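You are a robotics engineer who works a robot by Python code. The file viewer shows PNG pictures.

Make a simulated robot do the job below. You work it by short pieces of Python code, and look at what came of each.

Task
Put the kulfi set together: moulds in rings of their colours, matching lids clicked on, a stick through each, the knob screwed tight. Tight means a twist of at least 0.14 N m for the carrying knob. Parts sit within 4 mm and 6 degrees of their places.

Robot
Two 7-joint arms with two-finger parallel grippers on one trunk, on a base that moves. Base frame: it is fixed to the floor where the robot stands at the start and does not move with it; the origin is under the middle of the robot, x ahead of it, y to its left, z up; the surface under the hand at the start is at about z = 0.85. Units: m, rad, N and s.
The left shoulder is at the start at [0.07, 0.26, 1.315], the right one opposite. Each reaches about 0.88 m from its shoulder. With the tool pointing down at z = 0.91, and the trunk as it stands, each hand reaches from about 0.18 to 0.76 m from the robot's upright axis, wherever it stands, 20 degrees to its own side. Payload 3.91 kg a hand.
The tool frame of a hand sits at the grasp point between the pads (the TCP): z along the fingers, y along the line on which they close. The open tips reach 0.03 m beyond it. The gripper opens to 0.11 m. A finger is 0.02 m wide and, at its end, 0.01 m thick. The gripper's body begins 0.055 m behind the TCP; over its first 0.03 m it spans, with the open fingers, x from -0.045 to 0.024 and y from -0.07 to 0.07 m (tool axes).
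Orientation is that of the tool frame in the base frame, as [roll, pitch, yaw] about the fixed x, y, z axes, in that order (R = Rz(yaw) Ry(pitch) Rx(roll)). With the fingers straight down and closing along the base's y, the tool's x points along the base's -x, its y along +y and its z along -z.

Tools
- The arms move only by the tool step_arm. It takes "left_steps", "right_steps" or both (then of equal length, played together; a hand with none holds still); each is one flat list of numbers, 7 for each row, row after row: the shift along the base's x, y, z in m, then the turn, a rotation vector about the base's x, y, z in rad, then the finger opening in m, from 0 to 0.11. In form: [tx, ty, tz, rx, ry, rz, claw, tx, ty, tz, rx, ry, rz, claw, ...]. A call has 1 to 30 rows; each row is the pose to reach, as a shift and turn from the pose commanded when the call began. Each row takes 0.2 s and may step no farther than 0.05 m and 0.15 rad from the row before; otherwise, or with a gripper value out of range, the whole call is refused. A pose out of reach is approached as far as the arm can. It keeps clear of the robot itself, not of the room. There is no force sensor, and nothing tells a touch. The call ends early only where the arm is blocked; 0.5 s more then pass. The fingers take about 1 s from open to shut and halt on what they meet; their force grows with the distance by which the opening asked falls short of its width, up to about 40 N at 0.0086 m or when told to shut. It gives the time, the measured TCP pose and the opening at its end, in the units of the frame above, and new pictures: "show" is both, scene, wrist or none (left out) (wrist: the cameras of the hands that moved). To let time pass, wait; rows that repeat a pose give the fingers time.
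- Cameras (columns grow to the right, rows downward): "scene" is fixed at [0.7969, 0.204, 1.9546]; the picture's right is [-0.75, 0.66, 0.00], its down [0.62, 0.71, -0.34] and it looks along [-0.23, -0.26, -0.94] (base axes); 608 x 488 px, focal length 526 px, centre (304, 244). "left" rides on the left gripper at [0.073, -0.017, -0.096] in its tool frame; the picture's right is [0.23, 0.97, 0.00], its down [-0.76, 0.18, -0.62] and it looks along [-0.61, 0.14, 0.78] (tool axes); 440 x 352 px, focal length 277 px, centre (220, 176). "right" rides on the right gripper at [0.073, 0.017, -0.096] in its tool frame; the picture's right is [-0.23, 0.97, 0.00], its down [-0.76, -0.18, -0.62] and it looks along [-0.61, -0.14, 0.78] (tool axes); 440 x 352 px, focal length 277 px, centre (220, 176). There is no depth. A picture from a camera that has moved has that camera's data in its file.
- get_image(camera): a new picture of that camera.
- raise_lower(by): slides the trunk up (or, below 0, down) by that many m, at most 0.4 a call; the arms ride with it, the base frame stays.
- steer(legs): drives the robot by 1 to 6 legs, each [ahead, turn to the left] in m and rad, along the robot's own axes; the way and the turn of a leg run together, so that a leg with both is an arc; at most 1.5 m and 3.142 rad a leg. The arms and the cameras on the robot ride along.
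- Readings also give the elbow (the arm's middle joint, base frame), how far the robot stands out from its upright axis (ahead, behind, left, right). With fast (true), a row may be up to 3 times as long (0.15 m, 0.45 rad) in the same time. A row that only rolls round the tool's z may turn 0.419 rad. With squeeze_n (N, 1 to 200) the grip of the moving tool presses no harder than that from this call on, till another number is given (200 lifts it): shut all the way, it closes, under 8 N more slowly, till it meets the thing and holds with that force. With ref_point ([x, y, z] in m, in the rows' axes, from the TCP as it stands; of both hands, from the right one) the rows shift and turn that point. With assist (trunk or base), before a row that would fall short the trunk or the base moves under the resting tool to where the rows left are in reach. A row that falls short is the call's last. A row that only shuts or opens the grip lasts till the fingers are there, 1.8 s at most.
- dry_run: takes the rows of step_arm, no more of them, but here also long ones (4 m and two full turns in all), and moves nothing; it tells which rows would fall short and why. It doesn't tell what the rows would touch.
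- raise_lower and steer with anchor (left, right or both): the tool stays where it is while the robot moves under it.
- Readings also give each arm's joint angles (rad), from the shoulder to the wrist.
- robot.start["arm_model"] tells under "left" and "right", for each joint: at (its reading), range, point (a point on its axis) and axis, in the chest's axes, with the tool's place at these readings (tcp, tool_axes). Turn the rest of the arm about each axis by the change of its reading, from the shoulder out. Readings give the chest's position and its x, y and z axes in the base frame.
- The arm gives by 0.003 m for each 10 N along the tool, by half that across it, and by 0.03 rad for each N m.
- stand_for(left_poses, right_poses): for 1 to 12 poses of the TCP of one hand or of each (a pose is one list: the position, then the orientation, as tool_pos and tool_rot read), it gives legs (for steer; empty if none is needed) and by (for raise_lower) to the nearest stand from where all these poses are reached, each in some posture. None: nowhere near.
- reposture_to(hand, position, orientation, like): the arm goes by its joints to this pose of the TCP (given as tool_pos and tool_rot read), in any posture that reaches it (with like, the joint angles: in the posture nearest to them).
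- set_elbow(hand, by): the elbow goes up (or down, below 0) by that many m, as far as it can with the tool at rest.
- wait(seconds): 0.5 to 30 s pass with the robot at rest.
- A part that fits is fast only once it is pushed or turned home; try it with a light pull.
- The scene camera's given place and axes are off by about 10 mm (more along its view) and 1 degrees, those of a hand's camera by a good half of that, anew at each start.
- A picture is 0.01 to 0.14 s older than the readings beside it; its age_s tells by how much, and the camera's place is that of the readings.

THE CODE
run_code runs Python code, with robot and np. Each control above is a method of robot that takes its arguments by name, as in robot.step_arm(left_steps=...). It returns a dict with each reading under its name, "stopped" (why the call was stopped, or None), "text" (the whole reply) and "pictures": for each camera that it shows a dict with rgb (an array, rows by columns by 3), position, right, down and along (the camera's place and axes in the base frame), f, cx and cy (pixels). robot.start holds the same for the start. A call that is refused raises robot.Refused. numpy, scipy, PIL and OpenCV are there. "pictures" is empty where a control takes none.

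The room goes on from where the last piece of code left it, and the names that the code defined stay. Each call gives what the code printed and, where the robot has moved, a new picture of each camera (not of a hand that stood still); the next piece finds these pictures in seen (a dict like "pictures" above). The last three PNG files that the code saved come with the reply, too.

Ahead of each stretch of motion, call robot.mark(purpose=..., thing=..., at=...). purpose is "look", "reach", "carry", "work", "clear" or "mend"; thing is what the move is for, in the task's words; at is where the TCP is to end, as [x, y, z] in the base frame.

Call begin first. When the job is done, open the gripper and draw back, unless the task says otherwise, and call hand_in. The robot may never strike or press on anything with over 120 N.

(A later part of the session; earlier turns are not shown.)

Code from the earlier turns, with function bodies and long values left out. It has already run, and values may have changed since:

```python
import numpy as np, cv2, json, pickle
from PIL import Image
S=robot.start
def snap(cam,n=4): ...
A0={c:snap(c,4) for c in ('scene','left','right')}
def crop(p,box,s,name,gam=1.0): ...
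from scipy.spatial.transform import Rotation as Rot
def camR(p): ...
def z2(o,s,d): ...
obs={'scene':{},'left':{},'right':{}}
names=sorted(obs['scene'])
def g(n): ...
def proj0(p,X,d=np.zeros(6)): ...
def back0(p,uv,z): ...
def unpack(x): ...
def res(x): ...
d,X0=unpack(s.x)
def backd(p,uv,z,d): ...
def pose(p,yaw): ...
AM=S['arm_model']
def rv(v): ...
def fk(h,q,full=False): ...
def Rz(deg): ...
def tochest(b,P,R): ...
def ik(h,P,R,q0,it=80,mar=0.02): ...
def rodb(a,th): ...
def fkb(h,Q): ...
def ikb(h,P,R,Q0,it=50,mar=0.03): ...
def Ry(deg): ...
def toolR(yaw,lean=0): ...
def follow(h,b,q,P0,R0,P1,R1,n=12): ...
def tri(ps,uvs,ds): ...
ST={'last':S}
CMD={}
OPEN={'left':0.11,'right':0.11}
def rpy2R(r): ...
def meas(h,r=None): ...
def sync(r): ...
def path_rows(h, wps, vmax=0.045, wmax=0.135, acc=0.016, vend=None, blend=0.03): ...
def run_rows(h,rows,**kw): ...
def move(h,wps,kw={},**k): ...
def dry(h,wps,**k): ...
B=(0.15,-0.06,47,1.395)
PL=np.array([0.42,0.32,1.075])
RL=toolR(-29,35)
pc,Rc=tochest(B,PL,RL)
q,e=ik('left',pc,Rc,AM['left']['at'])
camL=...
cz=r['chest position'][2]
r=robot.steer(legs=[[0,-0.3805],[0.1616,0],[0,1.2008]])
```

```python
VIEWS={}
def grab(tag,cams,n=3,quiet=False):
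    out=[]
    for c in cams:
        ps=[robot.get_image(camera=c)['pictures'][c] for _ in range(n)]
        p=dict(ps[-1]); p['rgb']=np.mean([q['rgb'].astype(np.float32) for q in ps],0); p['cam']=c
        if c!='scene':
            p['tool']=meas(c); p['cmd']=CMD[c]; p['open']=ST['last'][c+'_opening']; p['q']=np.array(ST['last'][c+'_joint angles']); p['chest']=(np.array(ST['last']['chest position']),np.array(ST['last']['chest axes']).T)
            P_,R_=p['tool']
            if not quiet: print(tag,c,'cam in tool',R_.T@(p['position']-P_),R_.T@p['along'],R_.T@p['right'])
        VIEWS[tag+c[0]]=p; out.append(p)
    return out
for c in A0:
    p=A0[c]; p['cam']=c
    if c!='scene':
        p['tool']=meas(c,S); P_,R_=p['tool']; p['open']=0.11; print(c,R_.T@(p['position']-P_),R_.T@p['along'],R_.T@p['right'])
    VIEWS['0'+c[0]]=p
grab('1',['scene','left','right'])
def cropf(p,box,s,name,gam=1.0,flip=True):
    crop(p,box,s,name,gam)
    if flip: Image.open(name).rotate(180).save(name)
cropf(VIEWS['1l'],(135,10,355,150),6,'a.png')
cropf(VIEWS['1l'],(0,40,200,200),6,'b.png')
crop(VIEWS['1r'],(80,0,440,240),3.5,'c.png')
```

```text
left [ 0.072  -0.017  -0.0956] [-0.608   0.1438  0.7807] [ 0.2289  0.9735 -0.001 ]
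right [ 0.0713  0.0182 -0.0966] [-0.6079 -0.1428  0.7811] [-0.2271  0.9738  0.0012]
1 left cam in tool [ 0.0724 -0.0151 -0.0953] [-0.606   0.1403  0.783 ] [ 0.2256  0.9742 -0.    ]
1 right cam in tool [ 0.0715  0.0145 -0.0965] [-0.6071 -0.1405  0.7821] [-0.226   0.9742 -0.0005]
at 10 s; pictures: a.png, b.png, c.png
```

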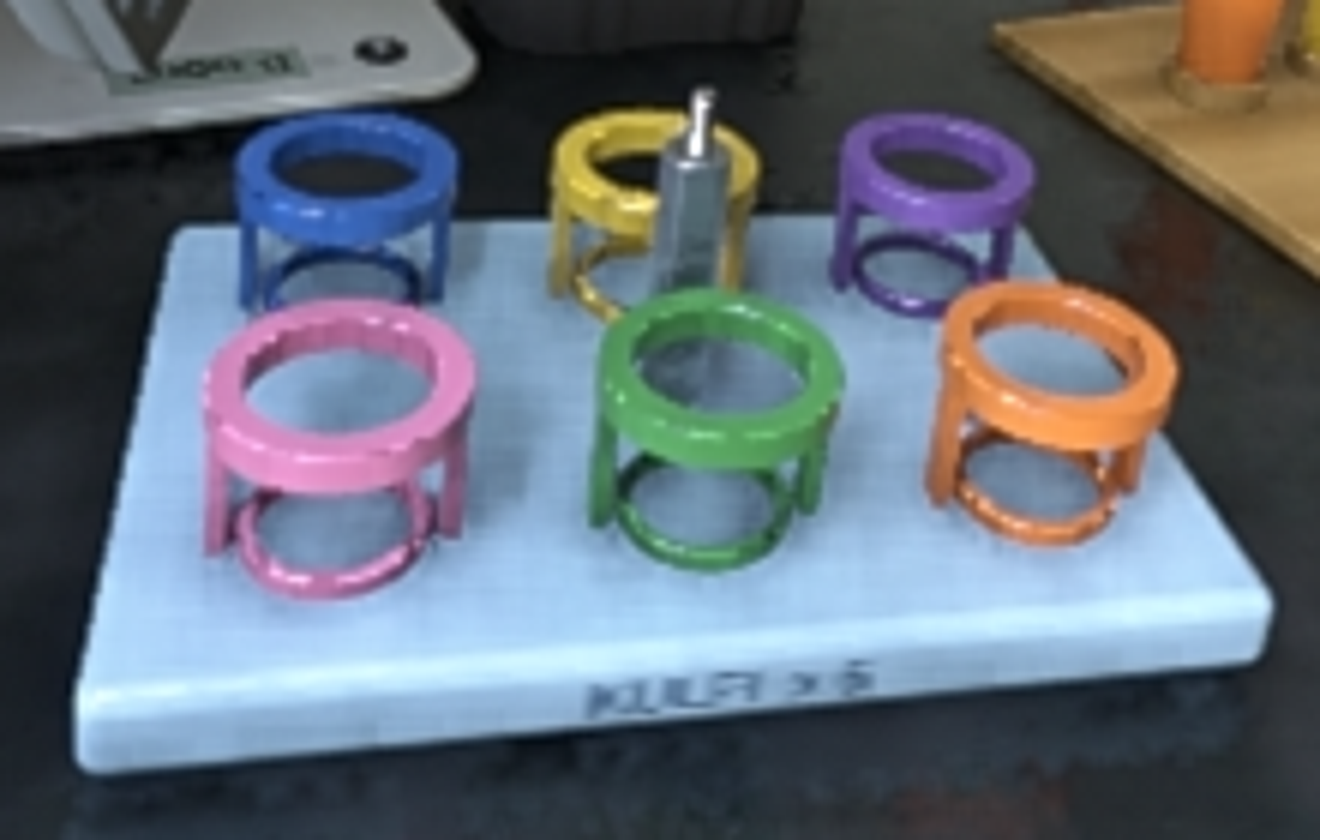

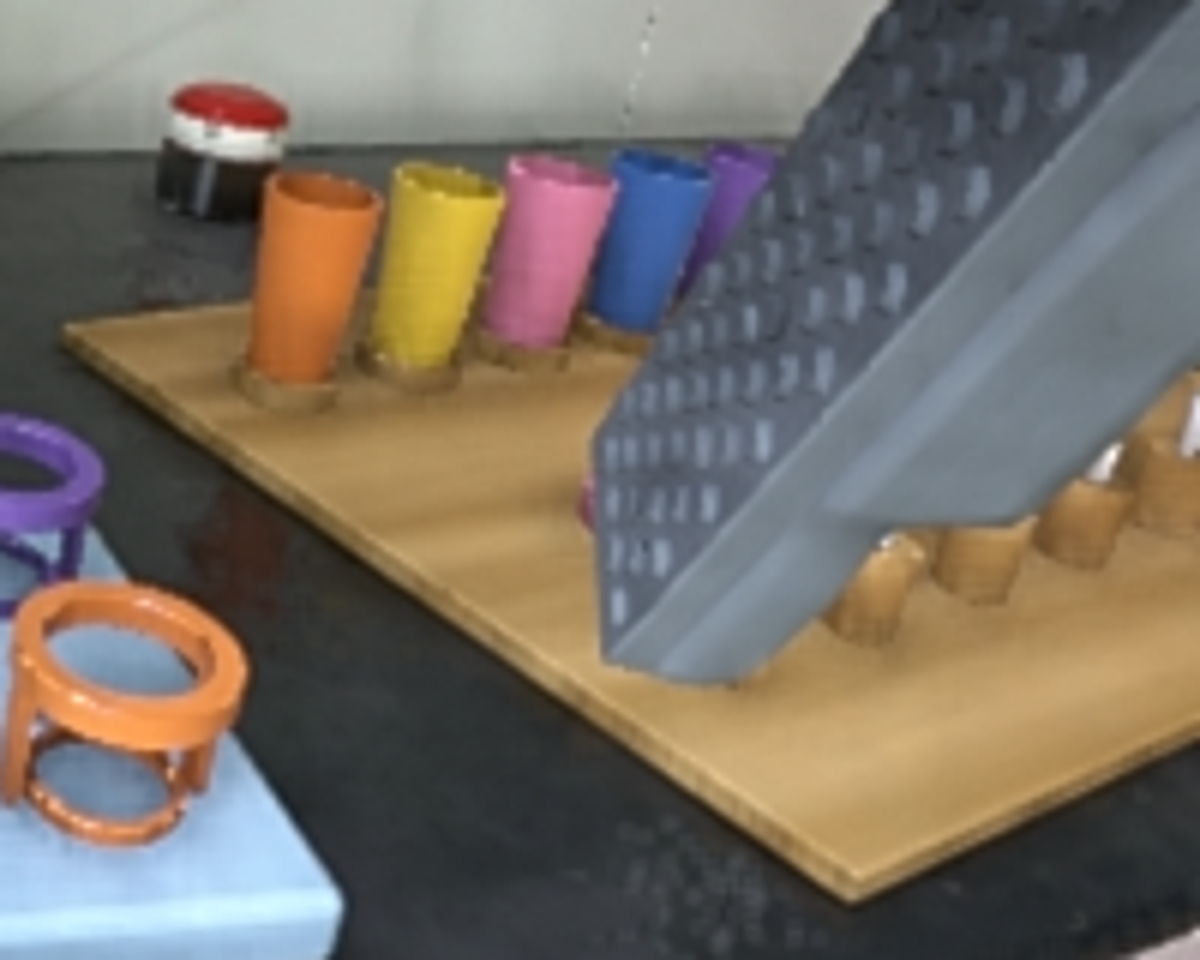

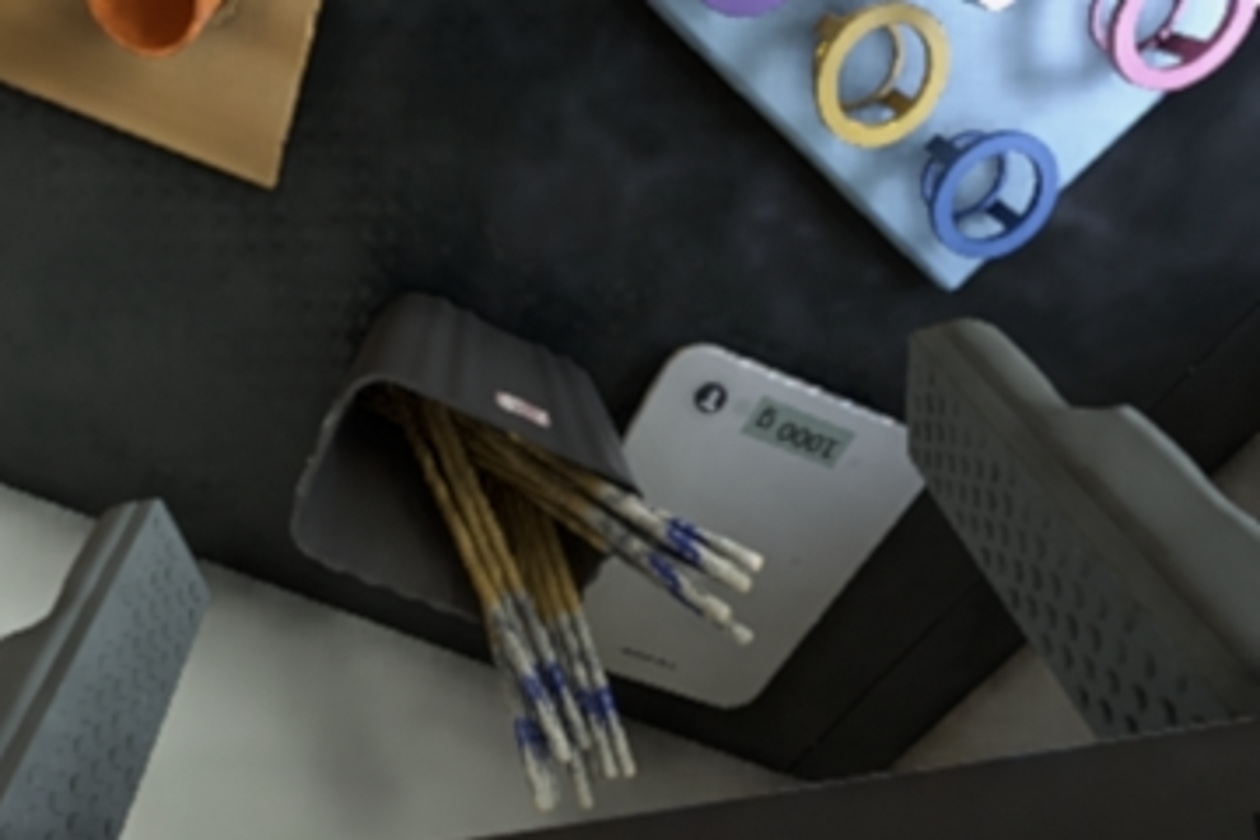

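```python
src=r'''
import numpy as np, cv2
from PIL import Image
from scipy import ndimage as ndi
from scipy.spatial.transform import Rotation as Rot
def rv(v): return cv2.Rodrigues(np.array(v,float))[0]
def camR(p):
    M=np.stack([p['right'],p['down'],p['along']],1); U,_,Vt=np.linalg.svd(M); return U@Vt
PAR={}; PRI={}; OBJ={}; COR={}; PTS=[]; VW={}; MASK={}
def par(n,v,sig=None):
    PAR[n]=np.atleast_1d(np.array(v,float)).copy()
    if sig is not None: PRI[n]=(PAR[n].copy(),np.broadcast_to(np.array(sig,float),PAR[n].shape).copy())
    else: PRI.pop(n,None)
def addview(k,p):
    VW[k]=p; p['R0']=camR(p); p['sm']=np.ascontiguousarray(p['rgb'].astype(np.float32))
    s=(1e-5,1e-5) if p['cam']=='scene' else (0.001,0.002)
    par('v'+k,np.zeros(6),[s[0]]*3+[s[1]]*3)
def cam(k):
    p=VW[k]; m=PAR['m'+p['cam']]; v=PAR['v'+k]
    return p['position']+p['R0']@m[:3]+v[:3], rv(v[3:])@p['R0']@rv(m[3:6]), p['f']*(1+m[6]), p['cx'],p['cy']
def projc(c,X):
    q=(np.atleast_2d(X)-c[0])@c[1]; return np.stack([c[3]+c[2]*q[:,0]/q[:,2],c[4]+c[2]*q[:,1]/q[:,2]],1)
def proj(k,X): return projc(cam(k),X)
def ray(k,uv):
    c=cam(k); v=c[1]@np.array([(uv[0]-c[3])/c[2],(uv[1]-c[4])/c[2],1]); return c[0],v/np.linalg.norm(v)
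def back(k,uv,z):
    o,v=ray(k,uv); return o+v*(z-o[2])/v[2]
def trian(d):
    A=np.zeros((3,3)); b=np.zeros(3)
    for k,uv in d.items():
        o,v=ray(k,uv); M=np.eye(3)-np.outer(v,v); A+=M; b+=M@o
    return np.linalg.solve(A,b)
# object: dict(pose=fn->(c,R), prof=fn->(n,2) closed (r,z) polygon, circ=[idx], sil=[(i,j)], deps=[...])
def epts(o,c,feat,t):
    C,R=o['pose'](); pr=o['prof']()
    if feat[0]=='c':
        r,z=pr[feat[1]]; L=np.stack([r*np.cos(t),r*np.sin(t),np.full(len(t),z)],1)
    else:
        (r0,z0),(r1,z1)=pr[feat[1]],pr[feat[2]]; e=R.T@(c[0]-C); rho=np.hypot(e[0],e[1]); k=(r1-r0)/(z1-z0)
        ca=(r0+k*(e[2]-z0))/rho
        if abs(ca)>0.97: return None
        a=np.arctan2(e[1],e[0])+feat[3]*np.arccos(ca); r=r0+(r1-r0)*t
        L=np.stack([r*np.cos(a),r*np.sin(a),z0+(z1-z0)*t],1)
    return C+L@R.T
def inside(o,X,er=0.0003):
    C,R=o['pose'](); pr=np.array(o['prof']()); L=(X-C)@R; r=np.hypot(L[...,0],L[...,1]); z=L[...,2]
    out=np.zeros(r.shape,bool); m=(r<pr[:,0].max())&(z>pr[:,1].min())&(z<pr[:,1].max())
    if not m.any(): return out
    s=1e4; z0=pr[:,1].min(); W=int(pr[:,0].max()*s)+8; H=int((pr[:,1].max()-z0)*s)+16
    im=np.zeros((H,W),np.uint8); cv2.fillPoly(im,[np.round(np.c_[pr[:,0]*s,(pr[:,1]-z0)*s+8]).astype(np.int32)],1)
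    kk=int(er*s)*2+1; im=cv2.erode(im,np.ones((kk,kk),np.uint8))
    out[m]=im[((z[m]-z0)*s+8).astype(int),(r[m]*s).astype(int)]>0
    return out
def visible(k,X,objs):
    c=cam(k); d=c[0]-X; n=np.linalg.norm(d,axis=1,keepdims=True); d/=n
    s=np.r_[np.arange(0.0006,0.02,0.0006),np.arange(0.02,0.2,0.001)]
    Q=X[:,None]+d[:,None]*s[None,:,None]; vis=np.ones(len(X),bool)
    for on in objs:
        o=OBJ[on]; C,_=o['pose'](); w=C-X; dist=np.linalg.norm(w-(w*d).sum(1,keepdims=True)*d,axis=1); ii=np.where(dist<0.11)[0]
        if len(ii): vis[ii]&=~inside(o,Q[ii]).any(1)
    uv=projc(c,X); H,W=VW[k]['rgb'].shape[:2]
    vis&=(uv[:,0]>3)&(uv[:,0]<W-3)&(uv[:,1]>3)&(uv[:,1]<H-3)&((X-c[0])@c[1][:,2]>0.02)
    if k in MASK: vis&=~MASK[k][np.clip(uv[:,1].astype(int),0,H-1),np.clip(uv[:,0].astype(int),0,W-1)]
    return vis
def feats(o): return [('c',i) for i in o['circ']]+[('s',i,j,s) for i,j in o['sil'] for s in (-1,1)]
def sample(k,on,objs,step=1.5):
    o=OBJ[on]; c=cam(k); out=[]
    for f in feats(o):
        t=np.linspace(0,2*np.pi,24) if f[0]=='c' else np.linspace(0,1,5); X=epts(o,c,f,t)
        if X is None or ((X-c[0])@c[1][:,2]).min()<0.02: continue
        ln=np.linalg.norm(np.diff(projc(c,X),axis=0),axis=1).sum(); n=int(np.clip(ln/step,6,150))
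        t=np.linspace(0,2*np.pi,n,endpoint=False) if f[0]=='c' else np.linspace(0.08,0.92,n)
        X=epts(o,c,f,t); uv=projc(c,X); tg=projc(c,epts(o,c,f,t+1e-3))-uv; tg/=np.linalg.norm(tg,axis=1,keepdims=True)
        v=visible(k,X,objs)
        if f[0]=='c' and f[1] in o.get('silonly',()):   # only where it is an outline
            C,R=o['pose'](); pr=np.array(o['prof']()); i=f[1]; e=(c[0]-X)@R; er=e[:,0]*np.cos(t)+e[:,1]*np.sin(t)
            a=pr[i]-pr[i-1]; b=pr[(i+1)%len(pr)]-pr[i]
            v&=(a[0]*e[:,2]-a[1]*er)*(b[0]*e[:,2]-b[1]*er)<0
        if v.any(): out.append((f,t[v],uv[v],tg[v]))
    return out
def match(k,ons,objs,rng=3.0,thr=6):
    im=VW[k]['sm']; s=np.arange(-rng-1.5,rng+1.51,0.25)
    for on in ons:
        L=[]
        for f,t,uv,tg in sample(k,on,objs):
            nr=np.c_[-tg[:,1],tg[:,0]]; prof=0
            for a in (-0.6,0,0.6):
                Q=uv[:,None]+nr[:,None]*s[None,:,None]+a*tg[:,None]-0.5
                prof=prof+cv2.remap(im,Q[...,0].astype(np.float32),Q[...,1].astype(np.float32),cv2.INTER_CUBIC,borderMode=cv2.BORDER_REPLICATE)/3
            g=ndi.gaussian_filter1d(prof,1.6,axis=1,order=1)*4; gm=g.mean(2,keepdims=True)
            G=np.sqrt(((g-gm)**2).sum(2)*2+(gm[...,0]**2)*1.2)
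            pk=np.zeros(G.shape,bool); pk[:,1:-1]=(G[:,1:-1]>=G[:,:-2])&(G[:,1:-1]>G[:,2:]); pk&=np.abs(s)<=rng
            sc=G*pk*np.exp(-0.5*(s/(0.7*rng))**2); j=sc.argmax(1); i=np.arange(len(t)); ok=(sc[i,j]>0)&(G[i,j]>thr); j=np.clip(j,1,len(s)-2)
            a,b,c_=G[i,j-1],G[i,j],G[i,j+1]; off=s[j]+0.25*np.clip(0.5*(a-c_)/(a-2*b+c_-1e-9),-1,1)
            if ok.any(): L.append((f,t[ok],(uv+nr*off[:,None])[ok],nr[ok],np.clip(b[ok]/30,0.3,1)))
        COR[(k,on)]=L
def blockres(k,on):
    o=OBJ[on]; c=cam(k); r=[]
    for f,t,q,nr,w in COR[(k,on)]:
        X=epts(o,c,f,t)
        r.append(np.zeros(len(t)) if X is None else ((projc(c,X)-q)*nr).sum(1)*w)
    return np.concatenate(r) if r else np.zeros(0)
def solve(free,keys=None,pts=None,it=4,sig=0.8,cs=0.4,verbose=True):
    keys=[k for k in (COR if keys is None else keys) if COR.get(k)]; pts=PTS if pts is None else pts
    off={}; n=0
    for f in free: off[f]=n; n+=len(PAR[f])
    blocks=[((lambda k=k,on=on:blockres(k,on)),['v'+k,'m'+VW[k]['cam']]+OBJ[on]['deps'],True) for k,on in keys]+[(fn,dp,False) for fn,dp in pts]
    for _ in range(it):
        H=np.zeros((n,n)); g=np.zeros(n); allr=[]
        for fn,dp,rob in blocks:
            dp=[x for x in dp if x in off]
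            if not dp: continue
            r=fn(); J=[]; ix=[]
            for x in dp:
                for i in range(len(PAR[x])):
                    PAR[x][i]+=1e-6; J.append((fn()-r)/1e-6); PAR[x][i]-=1e-6; ix.append(off[x]+i)
            J=np.array(J).T
            if rob: w=1/(1+(r/cs)**2)/sig**2; allr.append(r)
            else: w=1/(1+(r/3)**2)
            H[np.ix_(ix,ix)]+=J.T@(J*w[:,None]); g[ix]+=J.T@(w*r)
        for f in free:
            ii=np.arange(off[f],off[f]+len(PAR[f]))
            if f in PRI: H[ii,ii]+=1/PRI[f][1]**2; g[ii]+=(PAR[f]-PRI[f][0])/PRI[f][1]**2
            else: H[ii,ii]+=1/0.05**2
        Cv=np.linalg.inv(H); dx=-Cv@g
        for f in free: PAR[f]+=dx[off[f]:off[f]+len(PAR[f])]
    if verbose and allr: r=np.concatenate(allr); print('edges',len(r),'median |r| %.3f'%np.median(np.abs(r)))
    return {f:np.sqrt(np.diag(Cv))[off[f]:off[f]+len(PAR[f])] for f in free}
def overlay(k,ons,objs,box,s,name,flip=False,gam=1.0,extra=()):
    a=255*(np.clip(VW[k]['rgb'],0,255)/255)**gam
    im=Image.fromarray(a.astype(np.uint8)).crop(box); im=np.array(im.resize((int(im.width*s),int(im.height*s)),Image.BICUBIC))
    for on in ons:
        for f,t,uv,tg in sample(k,on,objs,step=2):
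            for u in (uv-box[:2])*s-0.5: cv2.circle(im,(int(round(u[0])),int(round(u[1]))),1,(0,255,255),-1)
    for X in extra:
        u=(proj(k,X)[0]-box[:2])*s-0.5; cv2.drawMarker(im,(int(round(u[0])),int(round(u[1]))),(255,0,0),cv2.MARKER_CROSS,9,1)
    if flip: im=im[::-1,::-1].copy()
    if name: Image.fromarray(im).save(name)
    return im
'''
open('fit.py','w').write(src); exec(src)
par('mscene',np.zeros(7),[0.007,0.007,0.012,0.012,0.012,0.012,0.002])
for c in ('left','right'): par('m'+c,np.zeros(7),[0.004]*3+[0.007]*3+[0.002])
for k in ('0s','0l','0r','1l','1r'): addview(k,VIEWS[k])
O={'0s':obs['scene'],'0l':obs['left'],'0r':obs['right']}
def z2f(box,s,d): return {k:(box[2]-v[0]/s,box[3]-v[1]/s) for k,v in d.items()}
O['1l']=z2f((135,10,355,150),6,dict(Rp=(341,375),Rg=(722,361),Ro=(1060,345),Rb=(347,163),Ry=(656,160),Rv=(937,159),post=(704,93)))
O['1l'].update(z2f((0,40,200,200),6,dict(Mo=(323,190),My=(448,180),Mp=(562,171),Mb=(661,165),b3=(63,325),b2=(853,880))))
O['1r']=z2((80,0),3.5,dict(Ry=(882,75),Rb=(993,193),b3=(274,188)))
for k in O:
    for n in ('c1','c2','c3','c4'): O[k].pop(n,None)
PTS.clear()
for n in names:
    if n[0]=='c': continue
    par('p'+n,X0[n][:2]); par('z'+g(n),X0[n][2])
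    for k in O:
        if n in O[k]: PTS.append(((lambda k=k,n=n:(proj(k,np.r_[PAR['p'+n],PAR['z'+g(n)]])[0]-O[k][n])/0.5),['v'+k,'m'+VW[k]['cam'],'p'+n,'z'+g(n)]))
sd=solve(list(PAR),keys=[],it=8)
print('rms',np.sqrt(np.mean([f()**2 for f,_ in PTS]))*0.5)
for n in PAR: print(n,PAR[n],np.round(sd[n]*1e3,1))
print('chopsticks',trian({'1r':(80+755/3.5,562/3.5),'0l':(283,239)}),trian({'1r':(80+755/3.5,562/3.5),'1l':(296,235)}))
```

```text
rms 0.29977765174019794
mscene [ 0.0007 -0.0015 -0.0111 -0.0102  0.0013 -0.0202 -0.0004] [4.8 4.5 5.  4.  4.5 3.5 2. ]
mleft [ 0.0016  0.0006  0.0058 -0.0022 -0.0008  0.0037  0.0007] [2.2 2.5 2.3 3.3 3.8 3.3 1.9]
mright [-0.001   0.0017 -0.0018 -0.0011 -0.0059  0.0048 -0.0003] [2.7 2.7 2.3 3.8 4.8 3.5 2. ]
v0s [-0.  0.  0.  0. -0.  0.] [0. 0. 0. 0. 0. 0.]
v0l [ 0.0002  0.0009 -0.0002  0.0013  0.0008 -0.0005] [1.  0.9 0.9 1.8 1.9 1.7]
v0r [ 0.0002 -0.0001 -0.0002 -0.0004 -0.0003  0.0002] [0.9 1.  0.9 1.9 1.9 1.9]
v1l [-0.0003 -0.0007 -0.0001 -0.0014 -0.0003 -0.0004] [0.9 0.9 0.9 1.8 1.8 1.7]
v1r [-0.0001 -0.0002  0.0003 -0.      0.0004 -0.0008] [1.  1.  0.9 1.9 1.9 1.9]
pK [ 0.809 -0.421] [3.2 3.6]
zK [0.9397] [2.9]
pLb [ 0.9278 -0.389 ] [3.5 3.8]
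zL [0.8792] [2.6]
pLg [ 0.7014 -0.4272] [2.9 3.5]
pLo [ 0.8191 -0.3303] [3.  3.3]
pLp [ 0.6962 -0.064 ] [2.2 2.4]
pLv [ 0.7323 -0.2746] [2.8 3.2]
pLy [ 0.7361 -0.1866] [2.5 2.7]
pMb [ 0.8493 -0.1803] [2.7 2.9]
zM [0.9382] [2.6]
pMg [ 0.8763 -0.3107] [3.1 3.5]
pMo [0.8071 0.0119] [2.3 2.5]
pMp [ 0.8345 -0.116 ] [2.6 2.8]
pMv [ 0.863  -0.2448] [2.9 3.1]
pMy [ 0.8211 -0.0519] [2.5 2.7]
pRb [0.6817 0.3344] [2.  2.3]
zR [0.9083] [2.3]
pRg [0.5937 0.2646] [1.9 2.1]
pRo [0.5896 0.1899] [1.8 2.1]
pRp [0.5983 0.3396] [2.  2.2]
pRv [0.6729 0.1853] [1.9 2.2]
pRy [0.6776 0.2601] [2.  2.2]
pS1 [ 0.6939 -0.3467] [2.7 3. ]
zS [0.9607] [2.5]
pS2 [ 0.6842 -0.2845] [2.5 2.8]
pS3 [ 0.6702 -0.2203] [2.3 2.6]
pS4 [ 0.6563 -0.1556] [2.2 2.4]
pS5 [ 0.6416 -0.092 ] [2.2 2.5]
pS6 [ 0.6243 -0.0258] [2.  2.2]
pb1 [ 0.6593 -0.5093] [3.  3.9]
zb [0.8569] [2.6]
pb2 [0.5486 0.0067] [2.  2.4]
pb3 [0.8686 0.0768] [2.5 2.7]
pb4 [ 0.9812 -0.4406] [3.8 4.2]
ppost [0.6359 0.2612] [1.9 2.2]
zpost [0.9467] [2.4]
chopsticks [0.8327 0.307  1.0271] [0.8337 0.3179 1.0382]
at 10 s; pictures: none, as the robot has not moved
```

```python
robot.mark(purpose='reach',thing='orange mould',at=[0.807,0.012,0.948])
move('right',[([0.807,0.012,1.02],toolR(102),0.075)])
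grab('2',['right','scene'])
p=VIEWS['2r']; P_,R_=p['cmd']; print('cam in cmd',R_.T@(p['position']-P_))
crop(p,(0,0,440,260),3,'a.png')
print(ST['last']['text'])
```

```text
Traceback (most recent call last):
  File "code15", line 3, in <module>
    move('right',[([0.807,0.012,1.02],toolR(102),0.075)])
    ~~~~^^^^^^^^^^^^^^^^^^^^^^^^^^^^^^^^^^^^^^^^^^^^^^^^^
  File "code11", line 50, in move
    def move(h,wps,kw={},**k): return run_rows(h,path_rows(h,wps,**k),**kw)
                                      ~~~~~~~~^^^^^^^^^^^^^^^^^^^^^^^^^^^^^
  File "code11", line 42, in run_rows
    ch[:,:3]-=off; ch[:,3:6]=Rot.from_matrix(rv(ch[:,3:6])@Ro.T).as_rotvec()
                                             ~~^^^^^^^^^^^
cv2.error: OpenCV(4.12.0) /io/opencv/modules/calib3d/src/calibration_base.cpp:131: error: (-2:Unspecified error) in function 'void cv::Rodrigues(cv::InputArray, cv::OutputArray, cv::OutputArray)'
> Input matrix must be 1x3 or 3x1 for a rotation vector, or 3x3 for a rotation matrix:
>     '((srcSz == Size(3, 1) || srcSz == Size(1, 3)) && srccn == 1) || (srcSz == Size(1, 1) && srccn == 3) || (srcSz == Size(3, 3) && srccn == 1)'
> where
>     'srcSz' is [3 x 10]
at 10 s; pictures: none, as the robot has not moved
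```

```python
def rv(v):
    v=np.array(v,float)
    return cv2.Rodrigues(v)[0] if v.ndim==1 else Rot.from_rotvec(v).as_matrix()
robot.mark(purpose='reach',thing='orange mould',at=[0.807,0.012,0.948])
move('right',[([0.807,0.012,1.02],toolR(102),0.075)])
grab('2',['right','scene'])
p=VIEWS['2r']; P_,R_=p['cmd']; print('cam in cmd',R_.T@(p['position']-P_))
crop(p,(0,0,440,260),3,'a.png')
print(ST['last']['text'])
```

```text
right t=13.2 pos [0.8072 0.011  1.0205] err mm [ 0.2 -1.   0.5] rot err deg [-0.09  0.13 -0.04] open 0.0751 rows 10
2 right cam in tool [ 0.0733  0.0165 -0.0961] [-0.6067 -0.1416  0.7821] [-0.2268  0.9739  0.0003]
cam in cmd [ 0.0742  0.0163 -0.0967]
time: 13.2
left_tool_pos: [0.4168, 0.3209, 1.0752]
left_tool_rot: [3.14, 0.609, 2.65]
left_opening: 0.1101
left_joint angles: [1.566, 0.534, -1.97, 2.059, -0.593, -0.253, 1.6]
left_elbow: [0.1129, 0.5301, 1.3794]
right_tool_pos: [0.8072, 0.011, 1.0205]
right_tool_rot: [3.139, -0.001, -1.362]
right_opening: 0.0751
right_joint angles: [1.693, 0.909, -2.196, 1.662, -1.04, 0.03, 1.356]
right_elbow: [0.7698, -0.1896, 1.405]
right joints allow a turn about the tool's z of: [1.745, -4.363]
trunk travel left (down, up): [-0.905, 0.035]
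robot x, y, heading: [0.1509, -0.0627, 0.831]
stands out: [0.555, 0.284, 0.502, 0.625]
chest position: [0.1511, -0.0591, 1.3923]
chest axes: [[0.6748, 0.738, -0.0002], [-0.738, 0.6748, 0.0001], [0.0003, 0.0001, 1.0]]
at 13 s; pictures: scene, right, a.png
```

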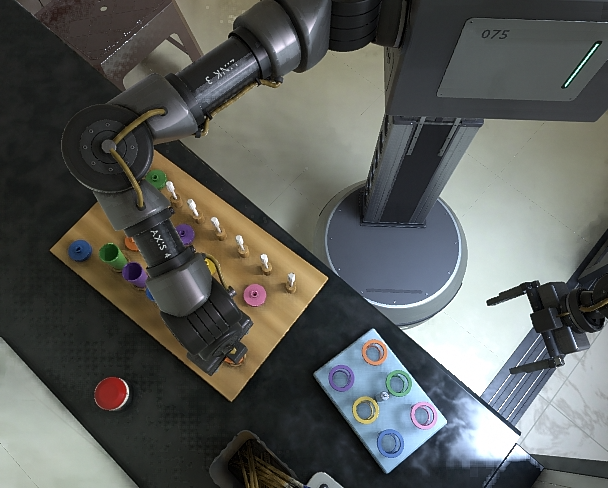

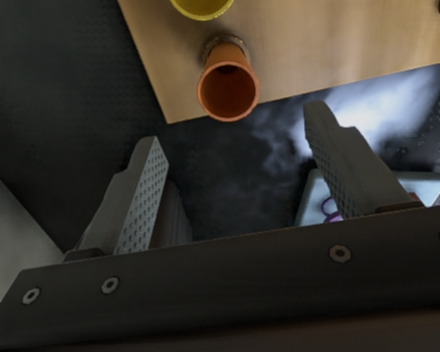

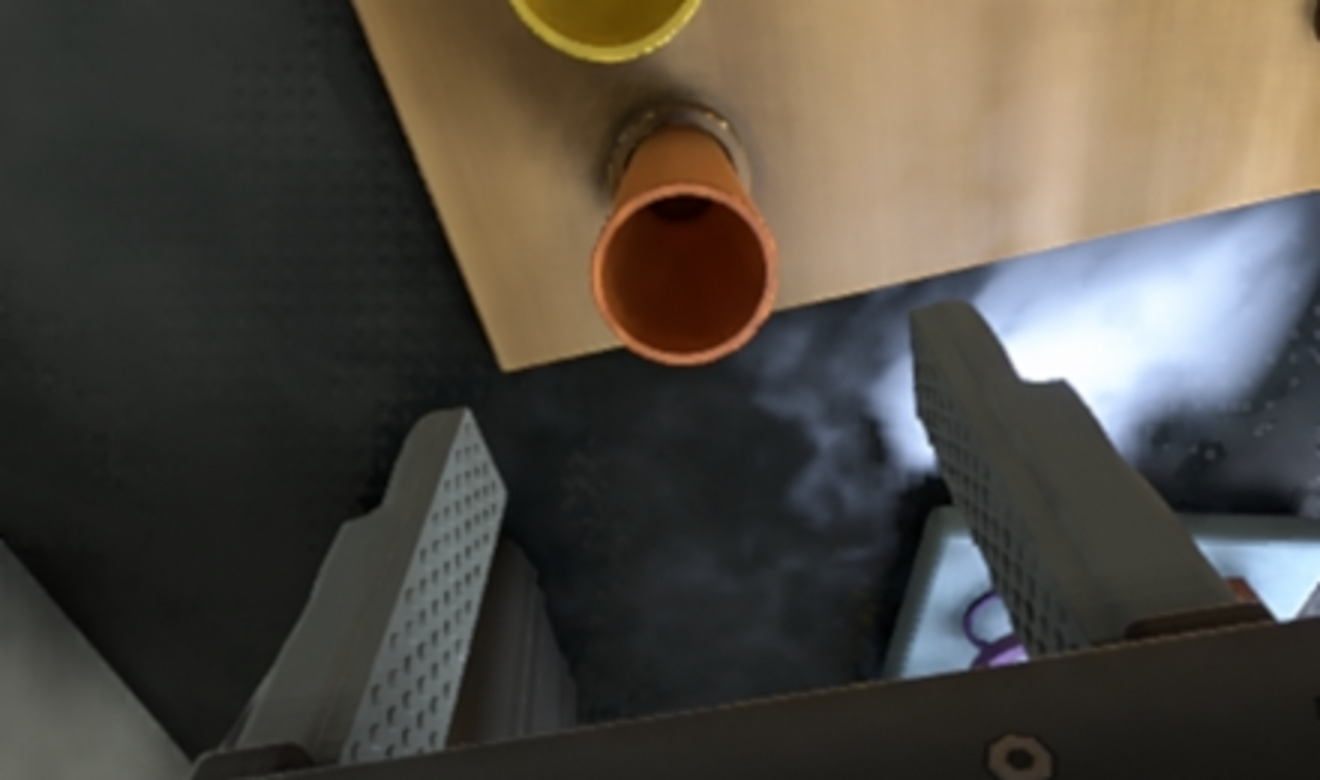

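```python
COL='ogpvyb'
I3=np.eye(3)
MNT={'right':(np.array([0.073,0.017,-0.096]),camR(dict(right=np.array([-0.2268,0.9739,0]),down=np.cross([-0.607,-0.1414,0.782],[-0.2268,0.9739,0]),along=np.array([-0.607,-0.1414,0.782])))),
     'left':(np.array([0.073,-0.017,-0.096]),camR(dict(right=np.array([0.2268,0.9739,0]),down=np.cross([-0.607,0.1414,0.782],[0.2268,0.9739,0]),along=np.array([-0.607,0.1414,0.782]))))}
def vtool(k):
    p=VW[k]; v=PAR['v'+k]; R=rv(v[3:])@p['R0']@MNT[p['cam']][1].T; return p['position']+v[:3]-R@MNT[p['cam']][0],R
def toolcam(h):
    m=PAR['m'+h]; return MNT[h][0]+MNT[h][1]@m[:3],MNT[h][1]@rv(m[3:6]),277.2*(1+m[6]),220,176
def fingerpts(w,s):
    return [np.array([[x*a,s*(w/2+t*b),z] for x in(-1,1) for b in(0,1) for z,a,t in seg]) for seg in ([(0.031,0.011,0.009),(0.008,0.014,0.011)],[(0.010,0.014,0.017),(-0.06,0.021,0.026)])]
def mkmask(k,other=None):
    p=VW[k]; h=p['cam']; H,W=p['rgb'].shape[:2]; m=np.zeros((H,W),np.uint8)
    if h!='scene':
        poly={'right':[(0,274),(20,256),(440,203)],'left':[(0,210),(440,264)]}[h]
        cv2.fillPoly(m,[np.array(poly+[(440,352),(0,352)],np.int32)],1)
        for s in(-1,1):
            for X in fingerpts(p['open'],s): cv2.fillPoly(m,[cv2.convexHull(np.round(projc(toolcam(h),X)).astype(np.int32))],1)
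    if other is not None:
        (P_,R_),w=other
        for s in(-1,1):
            for X in fingerpts(w,s): cv2.fillPoly(m,[cv2.convexHull(np.round(proj(k,P_+X@R_.T)).astype(np.int32))],1)
        X=np.array([[x,y,z] for x in(-0.045,0.03) for y in(-0.07,0.07) for z in(-0.055,-0.12)]); cv2.fillPoly(m,[cv2.convexHull(np.round(proj(k,P_+X@R_.T)).astype(np.int32))],1)
    MASK[k]=cv2.dilate(m,np.ones((5,5),np.uint8))>0
addview('2r',VIEWS['2r'])
par('ftip',[0.01,0.03,0.0],[0.001,0.0007,0.0005])
def addtips(h,w,uvs):
    def f():
        a,z,e=PAR['ftip']; X=np.array([[a,-w/2-e,z],[-a,-w/2-e,z],[a,w/2+e,z],[-a,w/2+e,z]]); return ((projc(toolcam(h),X)-uvs)/0.6).ravel()
    FT.append((f,['m'+h,'ftip']))
FT=[]
addtips('right',0.075,np.array([(468,407),(507,493),(911,310),(917,411)])/3)
addtips('right',0.11,np.array([(378,428),(421,512),(1022,287),(1022,375)])/3)
addtips('left',0.11,np.array([(297,268),(304,375),(994,411),(943,497)])/3)
O['2r']=z2((0,0),3,dict(Mo=(685,274),b3=(503,373)))
for n in O['2r']: PTS.append(((lambda k='2r',n=n:(proj(k,np.r_[PAR['p'+n],PAR['z'+g(n)]])[0]-O[k][n])/0.5),['v2r','mright','p'+n,'z'+g(n)]))
sd=solve(list(PAR),keys=[],pts=PTS+FT,it=8)
for f,_ in FT: print(f()*0.6)
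for n in ('mscene','mleft','mright','ftip','zM','zR','zL','zS','zb','pMo'): print(n,PAR[n],np.round(sd[n]*1e3,1))
par('dR',[0.0245,0.018,0.008],0.003); par('dM',[0.0215,0.0195,0.0155,0.079],0.003); par('dL',[0.0245,0.011,0.0065,0.0035,0.008],0.003); par('dS',[0.006,0.025,0.0025,0.095],0.003); par('dK',[0.015,0.02],0.003); par('dP',[0.003,0.012,0.008],0.002)
def pR(): a,b,h=PAR['dR']; return [(b,0),(a,0),(a,-h),(b,-h)]
def pM(): a,b,c,h=PAR['dM']; return [(b,0),(a,0),(c,-h),(0,-h),(0,-h+0.003),(c-a+b,-h+0.003)]
def pL(): a,h,b,c,e=PAR['dL']; return [(c,0),(b,0),(b,-e),(a,-e),(a,-e-h),(c,-e-h)]
def pS(): a,h,b,l=PAR['dS']; return [(0,0),(a,0),(a,-h),(b,-h),(b,-l),(0,-l)]
def pK(): a,h=PAR['dK']; return [(0,0),(a,0),(a,-h),(0,-h)]
def pP(): a,h,b=PAR['dP']; return [(0,0),(a,0),(a,-h),(b,-h),(b,-0.07),(0,-0.07)]
SH={'R':dict(prof=pR,circ=[0,1,2,3],sil=[],silonly=[2,3],d='dR'),'M':dict(prof=pM,circ=[0,1],sil=[(1,2)],d='dM'),'L':dict(prof=pL,circ=[0,1,3,4],sil=[(3,4),(1,2)],silonly=[1,3,4],d='dL'),
    'S':dict(prof=pS,circ=[1,2],sil=[(1,2),(3,4)],silonly=[1,2],d='dS'),'K':dict(prof=pK,circ=[1,2],sil=[(1,2)],silonly=[1,2],d='dK'),'post':dict(prof=pP,circ=[1,3],sil=[(1,2),(3,4)],silonly=[1,3],d='dP')}
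for n in names:
    if g(n) in SH: OBJ[n]=dict(SH[g(n)],pose=(lambda n=n:(np.r_[PAR['p'+n],PAR['z'+g(n)]],I3)),deps=['p'+n,'z'+g(n),SH[g(n)]['d']])
ALL0=list(OBJ)
for k in VW:
    if k!='0s': mkmask(k)
overlay('2r',ALL0,ALL0,(150,0,320,140),7,'a.png'); overlay('1l',ALL0,ALL0,(60,30,340,185),5,'b.png',flip=True); overlay('0r',ALL0,ALL0,(150,40,440,240),4.5,'c.png')
```

```text
[ 0.4593  0.4905 -0.1008 -0.219   0.034   0.2692 -0.0238 -0.7458]
[-0.2573  0.2819 -0.1699 -0.6977  0.48   -0.3434 -0.5096  4.2222]
[ 0.404  -0.4927 -0.14    0.7232 -0.5746 -0.3903  0.3963  0.4588]
mscene [-0.0022 -0.0013 -0.0104 -0.0096  0.0021 -0.0155 -0.0004] [4.3 4.3 3.2 3.8 4.  2.2 2. ]
mleft [ 0.0019  0.0021  0.0092 -0.0001 -0.0059  0.0065  0.0004] [0.5 0.6 1.  2.8 2.8 2.  1.9]
mright [-0.005   0.0009 -0.0004 -0.0006 -0.0066  0.009  -0.0004] [0.5 0.6 1.1 3.  3.3 1.9 1.9]
ftip [0.0093 0.0298 0.0005] [0.1 0.7 0.3]
zM [0.9365] [1.5]
zR [0.9075] [1.2]
zL [0.8773] [1.6]
zS [0.9587] [1.5]
zb [0.8556] [1.5]
pMo [0.8083 0.0084] [0.9 0.9]
at 13 s; pictures: a.png, b.png, c.png
```

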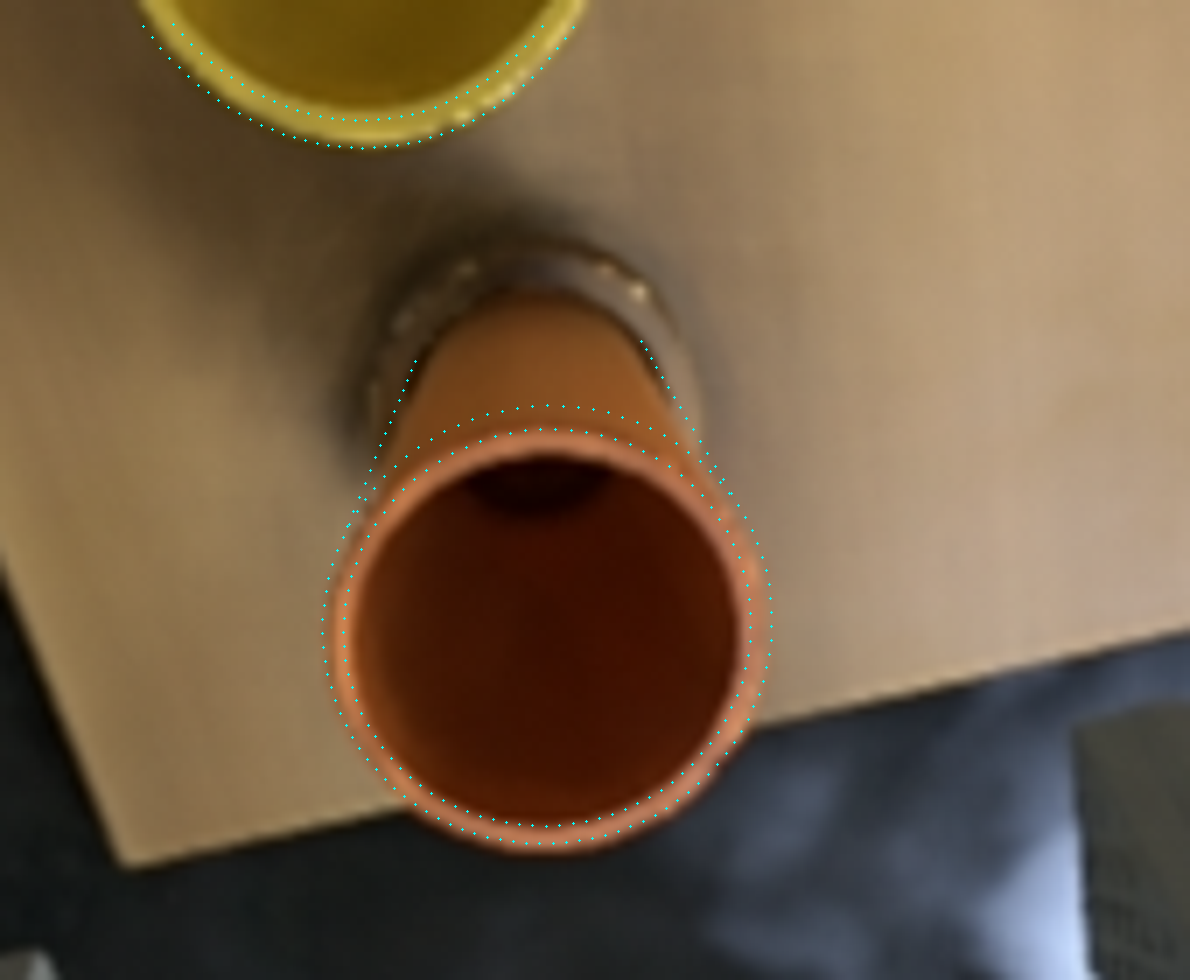

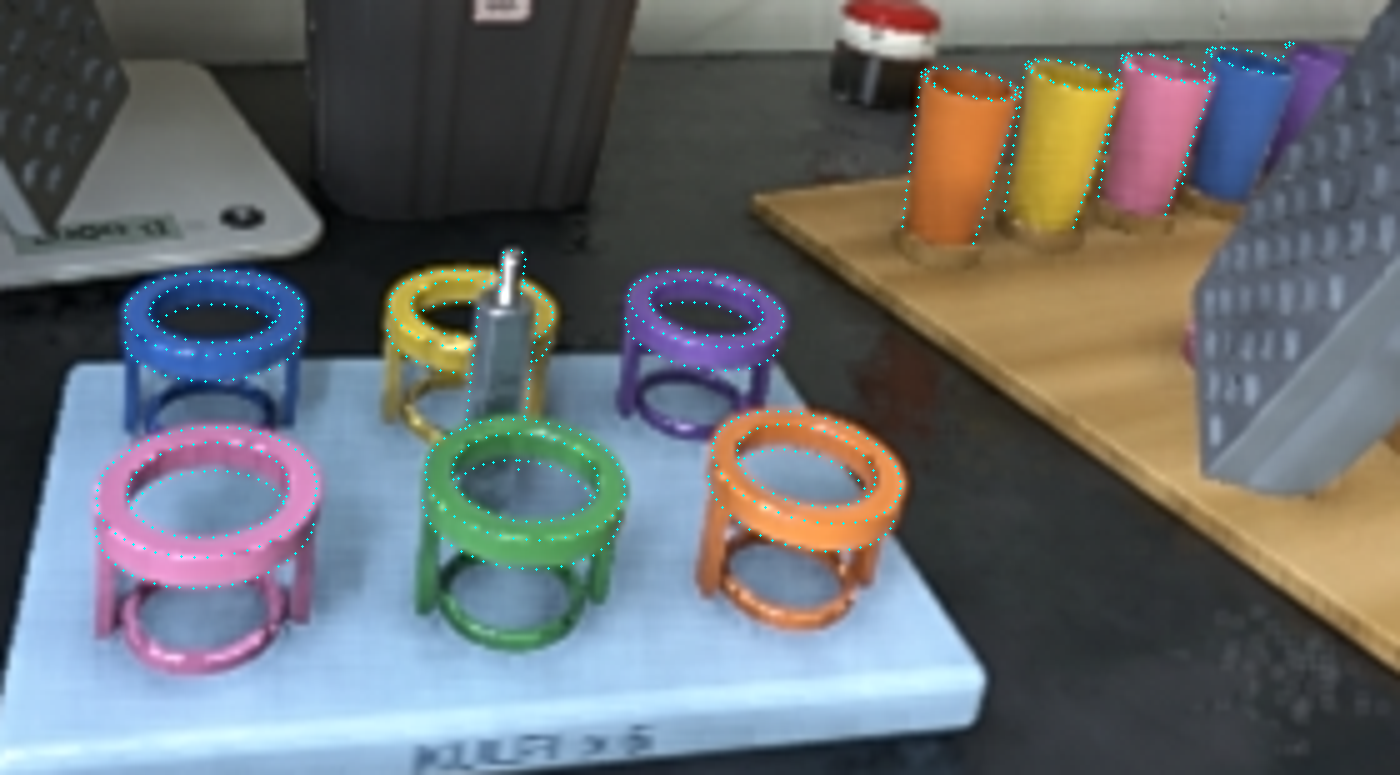

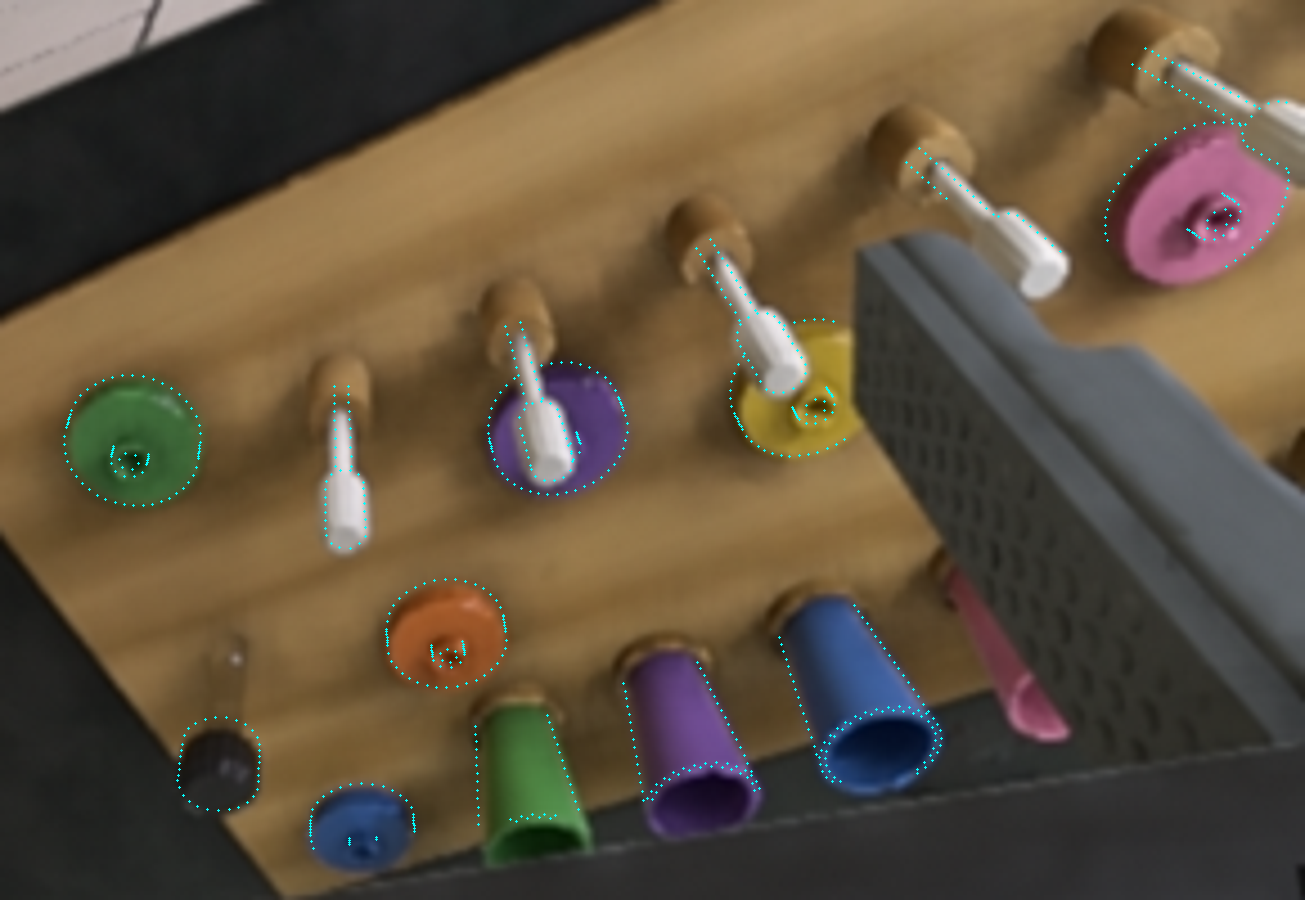

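```python
PAR['dM'][:]=[0.0207,0.018,0.015,0.079]; PAR['dR'][:]=[0.025,0.0175,0.008]; PAR['dL'][:]=[0.023,0.008,0.0065,0.0035,0.009]; PAR['dK'][:]=[0.014,0.018]
for n in ('dM','dR','dL','dK'): par(n,PAR[n],0.003)
GRID={'o':(-1,-1),'g':(-1,0),'p':(-1,1),'v':(1,-1),'y':(1,0),'b':(1,1),'post':(0,0)}
par('T0',[0.635,0.261,np.radians(-3.3)]); par('grid',[0.042,0.075],0.002)
def ringxy(c,T='T0'):
    t=PAR[T]; u=np.array(GRID[c])*PAR['grid']; return t[:2]+np.array([[np.cos(t[2]),-np.sin(t[2])],[np.sin(t[2]),np.cos(t[2])]])@u
def standobjs(T):
    out=[]
    for c in GRID:
        n='post' if c=='post' else 'R'+c; G=g(n)
        OBJ[n+T]=dict(SH[G],pose=(lambda c=c,G=G:(np.r_[ringxy(c,T),PAR['z'+G]],I3)),deps=[T,'grid','z'+G,SH[G]['d']]); out.append(n+T)
    return out
for c in GRID: OBJ.pop('post' if c=='post' else 'R'+c)
ST0=standobjs('T0'); PAR['T0'][:2]=np.mean([PAR['pR'+c] for c in COL],0)
ALL0=list(OBJ)
FT[1]=((lambda f=FT[1][0]:f()[:6]),FT[1][1])
use=[n for n in ALL0 if n[0] in 'RMLp']
PT2=[(f,dp) for f,dp in PTS if dp[3] in('zb','zS','zK')]
free=[n for n in PAR if not (n.startswith('pR') or n=='ppost')]
for rng in (3,2,1.5):
    for k in VW: match(k,use,ALL0,rng=rng)
    sd=solve(free,pts=PT2+FT,it=3)
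for n in free: print(n,PAR[n],np.round(sd[n]*1e3,1))
overlay('2r',ALL0,ALL0,(150,0,320,140),6,'a.png'); overlay('1l',ALL0,ALL0,(60,30,340,185),5,'b.png',flip=True); overlay('0s',ALL0,ALL0,(60,160,450,470),3.5,'c.png')
```

```text
edges 6058 median |r| 0.330
edges 6092 median |r| 0.214
edges 6074 median |r| 0.196
mscene [-0.0019  0.0001 -0.0107 -0.0085  0.0017 -0.014  -0.0006] [2.7 2.6 2.8 2.3 2.5 1.6 1.9]
mleft [ 0.0019  0.002   0.009  -0.001  -0.006   0.0053 -0.    ] [0.4 0.5 0.9 1.9 2.1 1.5 1.6]
mright [-0.0045  0.0009 -0.0009 -0.0005 -0.0095  0.0076  0.0005] [0.4 0.5 1.1 2.2 2.2 1.6 1.8]
v0s [ 0. -0.  0.  0. -0.  0.] [0. 0. 0. 0. 0. 0.]
v0l [-0.0006 -0.0002  0.0002 -0.0004  0.0017 -0.0006] [0.7 0.7 0.6 1.6 1.6 1.4]
v0r [ 0.0002  0.0004 -0.0002  0.0007 -0.0004 -0.0004] [0.8 0.9 0.8 1.6 1.7 1.5]
v1l [-0.     -0.0003 -0.0001 -0.0007 -0.0009  0.    ] [0.8 0.8 0.7 1.4 1.6 1.5]
v1r [-0.0004  0.0003  0.0001 -0.0007 -0.0001 -0.0004] [0.8 0.7 0.7 1.6 1.6 1.5]
pK [ 0.8084 -0.426 ] [1.5 1.5]
zK [0.9372] [1.9]
pLb [ 0.9284 -0.3956] [1.3 1.4]
zL [0.8781] [1.2]
pLg [ 0.7002 -0.4301] [1.1 1.3]
pLo [ 0.8199 -0.3354] [1.1 1.2]
pLp [ 0.6971 -0.0672] [0.7 0.7]
pLv [ 0.7322 -0.2787] [0.9 1. ]
pLy [ 0.7364 -0.1903] [0.9 0.9]
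pMb [ 0.8496 -0.1849] [0.9 0.9]
zM [0.938] [1.]
pMg [ 0.8769 -0.3137] [1.1 1.1]
pMo [0.8087 0.0084] [0.7 0.7]
pMp [ 0.836  -0.1205] [0.9 0.8]
pMv [ 0.8635 -0.2492] [1. 1.]
pMy [ 0.8222 -0.056 ] [0.8 0.7]
zR [0.9085] [1.]
pS1 [ 0.6934 -0.3509] [1.2 1.1]
zS [0.9582] [1.2]
pS2 [ 0.6841 -0.2885] [1.1 1. ]
pS3 [ 0.6704 -0.224 ] [1.  0.9]
pS4 [ 0.6568 -0.1589] [0.9 0.9]
pS5 [ 0.6425 -0.095 ] [1.2 1.2]
pS6 [ 0.6257 -0.029 ] [0.8 0.8]
pb1 [ 0.6574 -0.5131] [1.3 1.7]
zb [0.8559] [1.2]
pb2 [0.5509 0.0044] [1.  1.1]
pb3 [0.871 0.073] [0.9 0.9]
pb4 [ 0.9802 -0.4462] [1.7 1.8]
zpost [0.9471] [1.3]
v2r [ 0.0007 -0.0001 -0.      0.0002 -0.0001 -0.0001] [0.7 0.7 0.7 1.8 1.7 1.8]
ftip [0.0094 0.0299 0.0006] [0.1 0.7 0.3]
dR [0.0253 0.0183 0.0071] [0.1 0.1 0.1]
dM [0.0207 0.0184 0.0146 0.079 ] [0.1 0.1 0.3 3. ]
dL [0.0238 0.0119 0.0044 0.0044 0.0077] [0.1 0.6 0.2 0.2 0.5]
dS [0.006  0.025  0.0025 0.095 ] [3. 3. 3. 3.]
dK [0.014 0.018] [3. 3.]
dP [0.0026 0.0134 0.0078] [0.3 1.  0.2]
T0 [ 0.639   0.2602 -0.0649] [0.7 0.7 1.7]
grid [0.0419 0.0749] [0.1 0.2]
at 13 s; pictures: a.png, b.png, c.png
```

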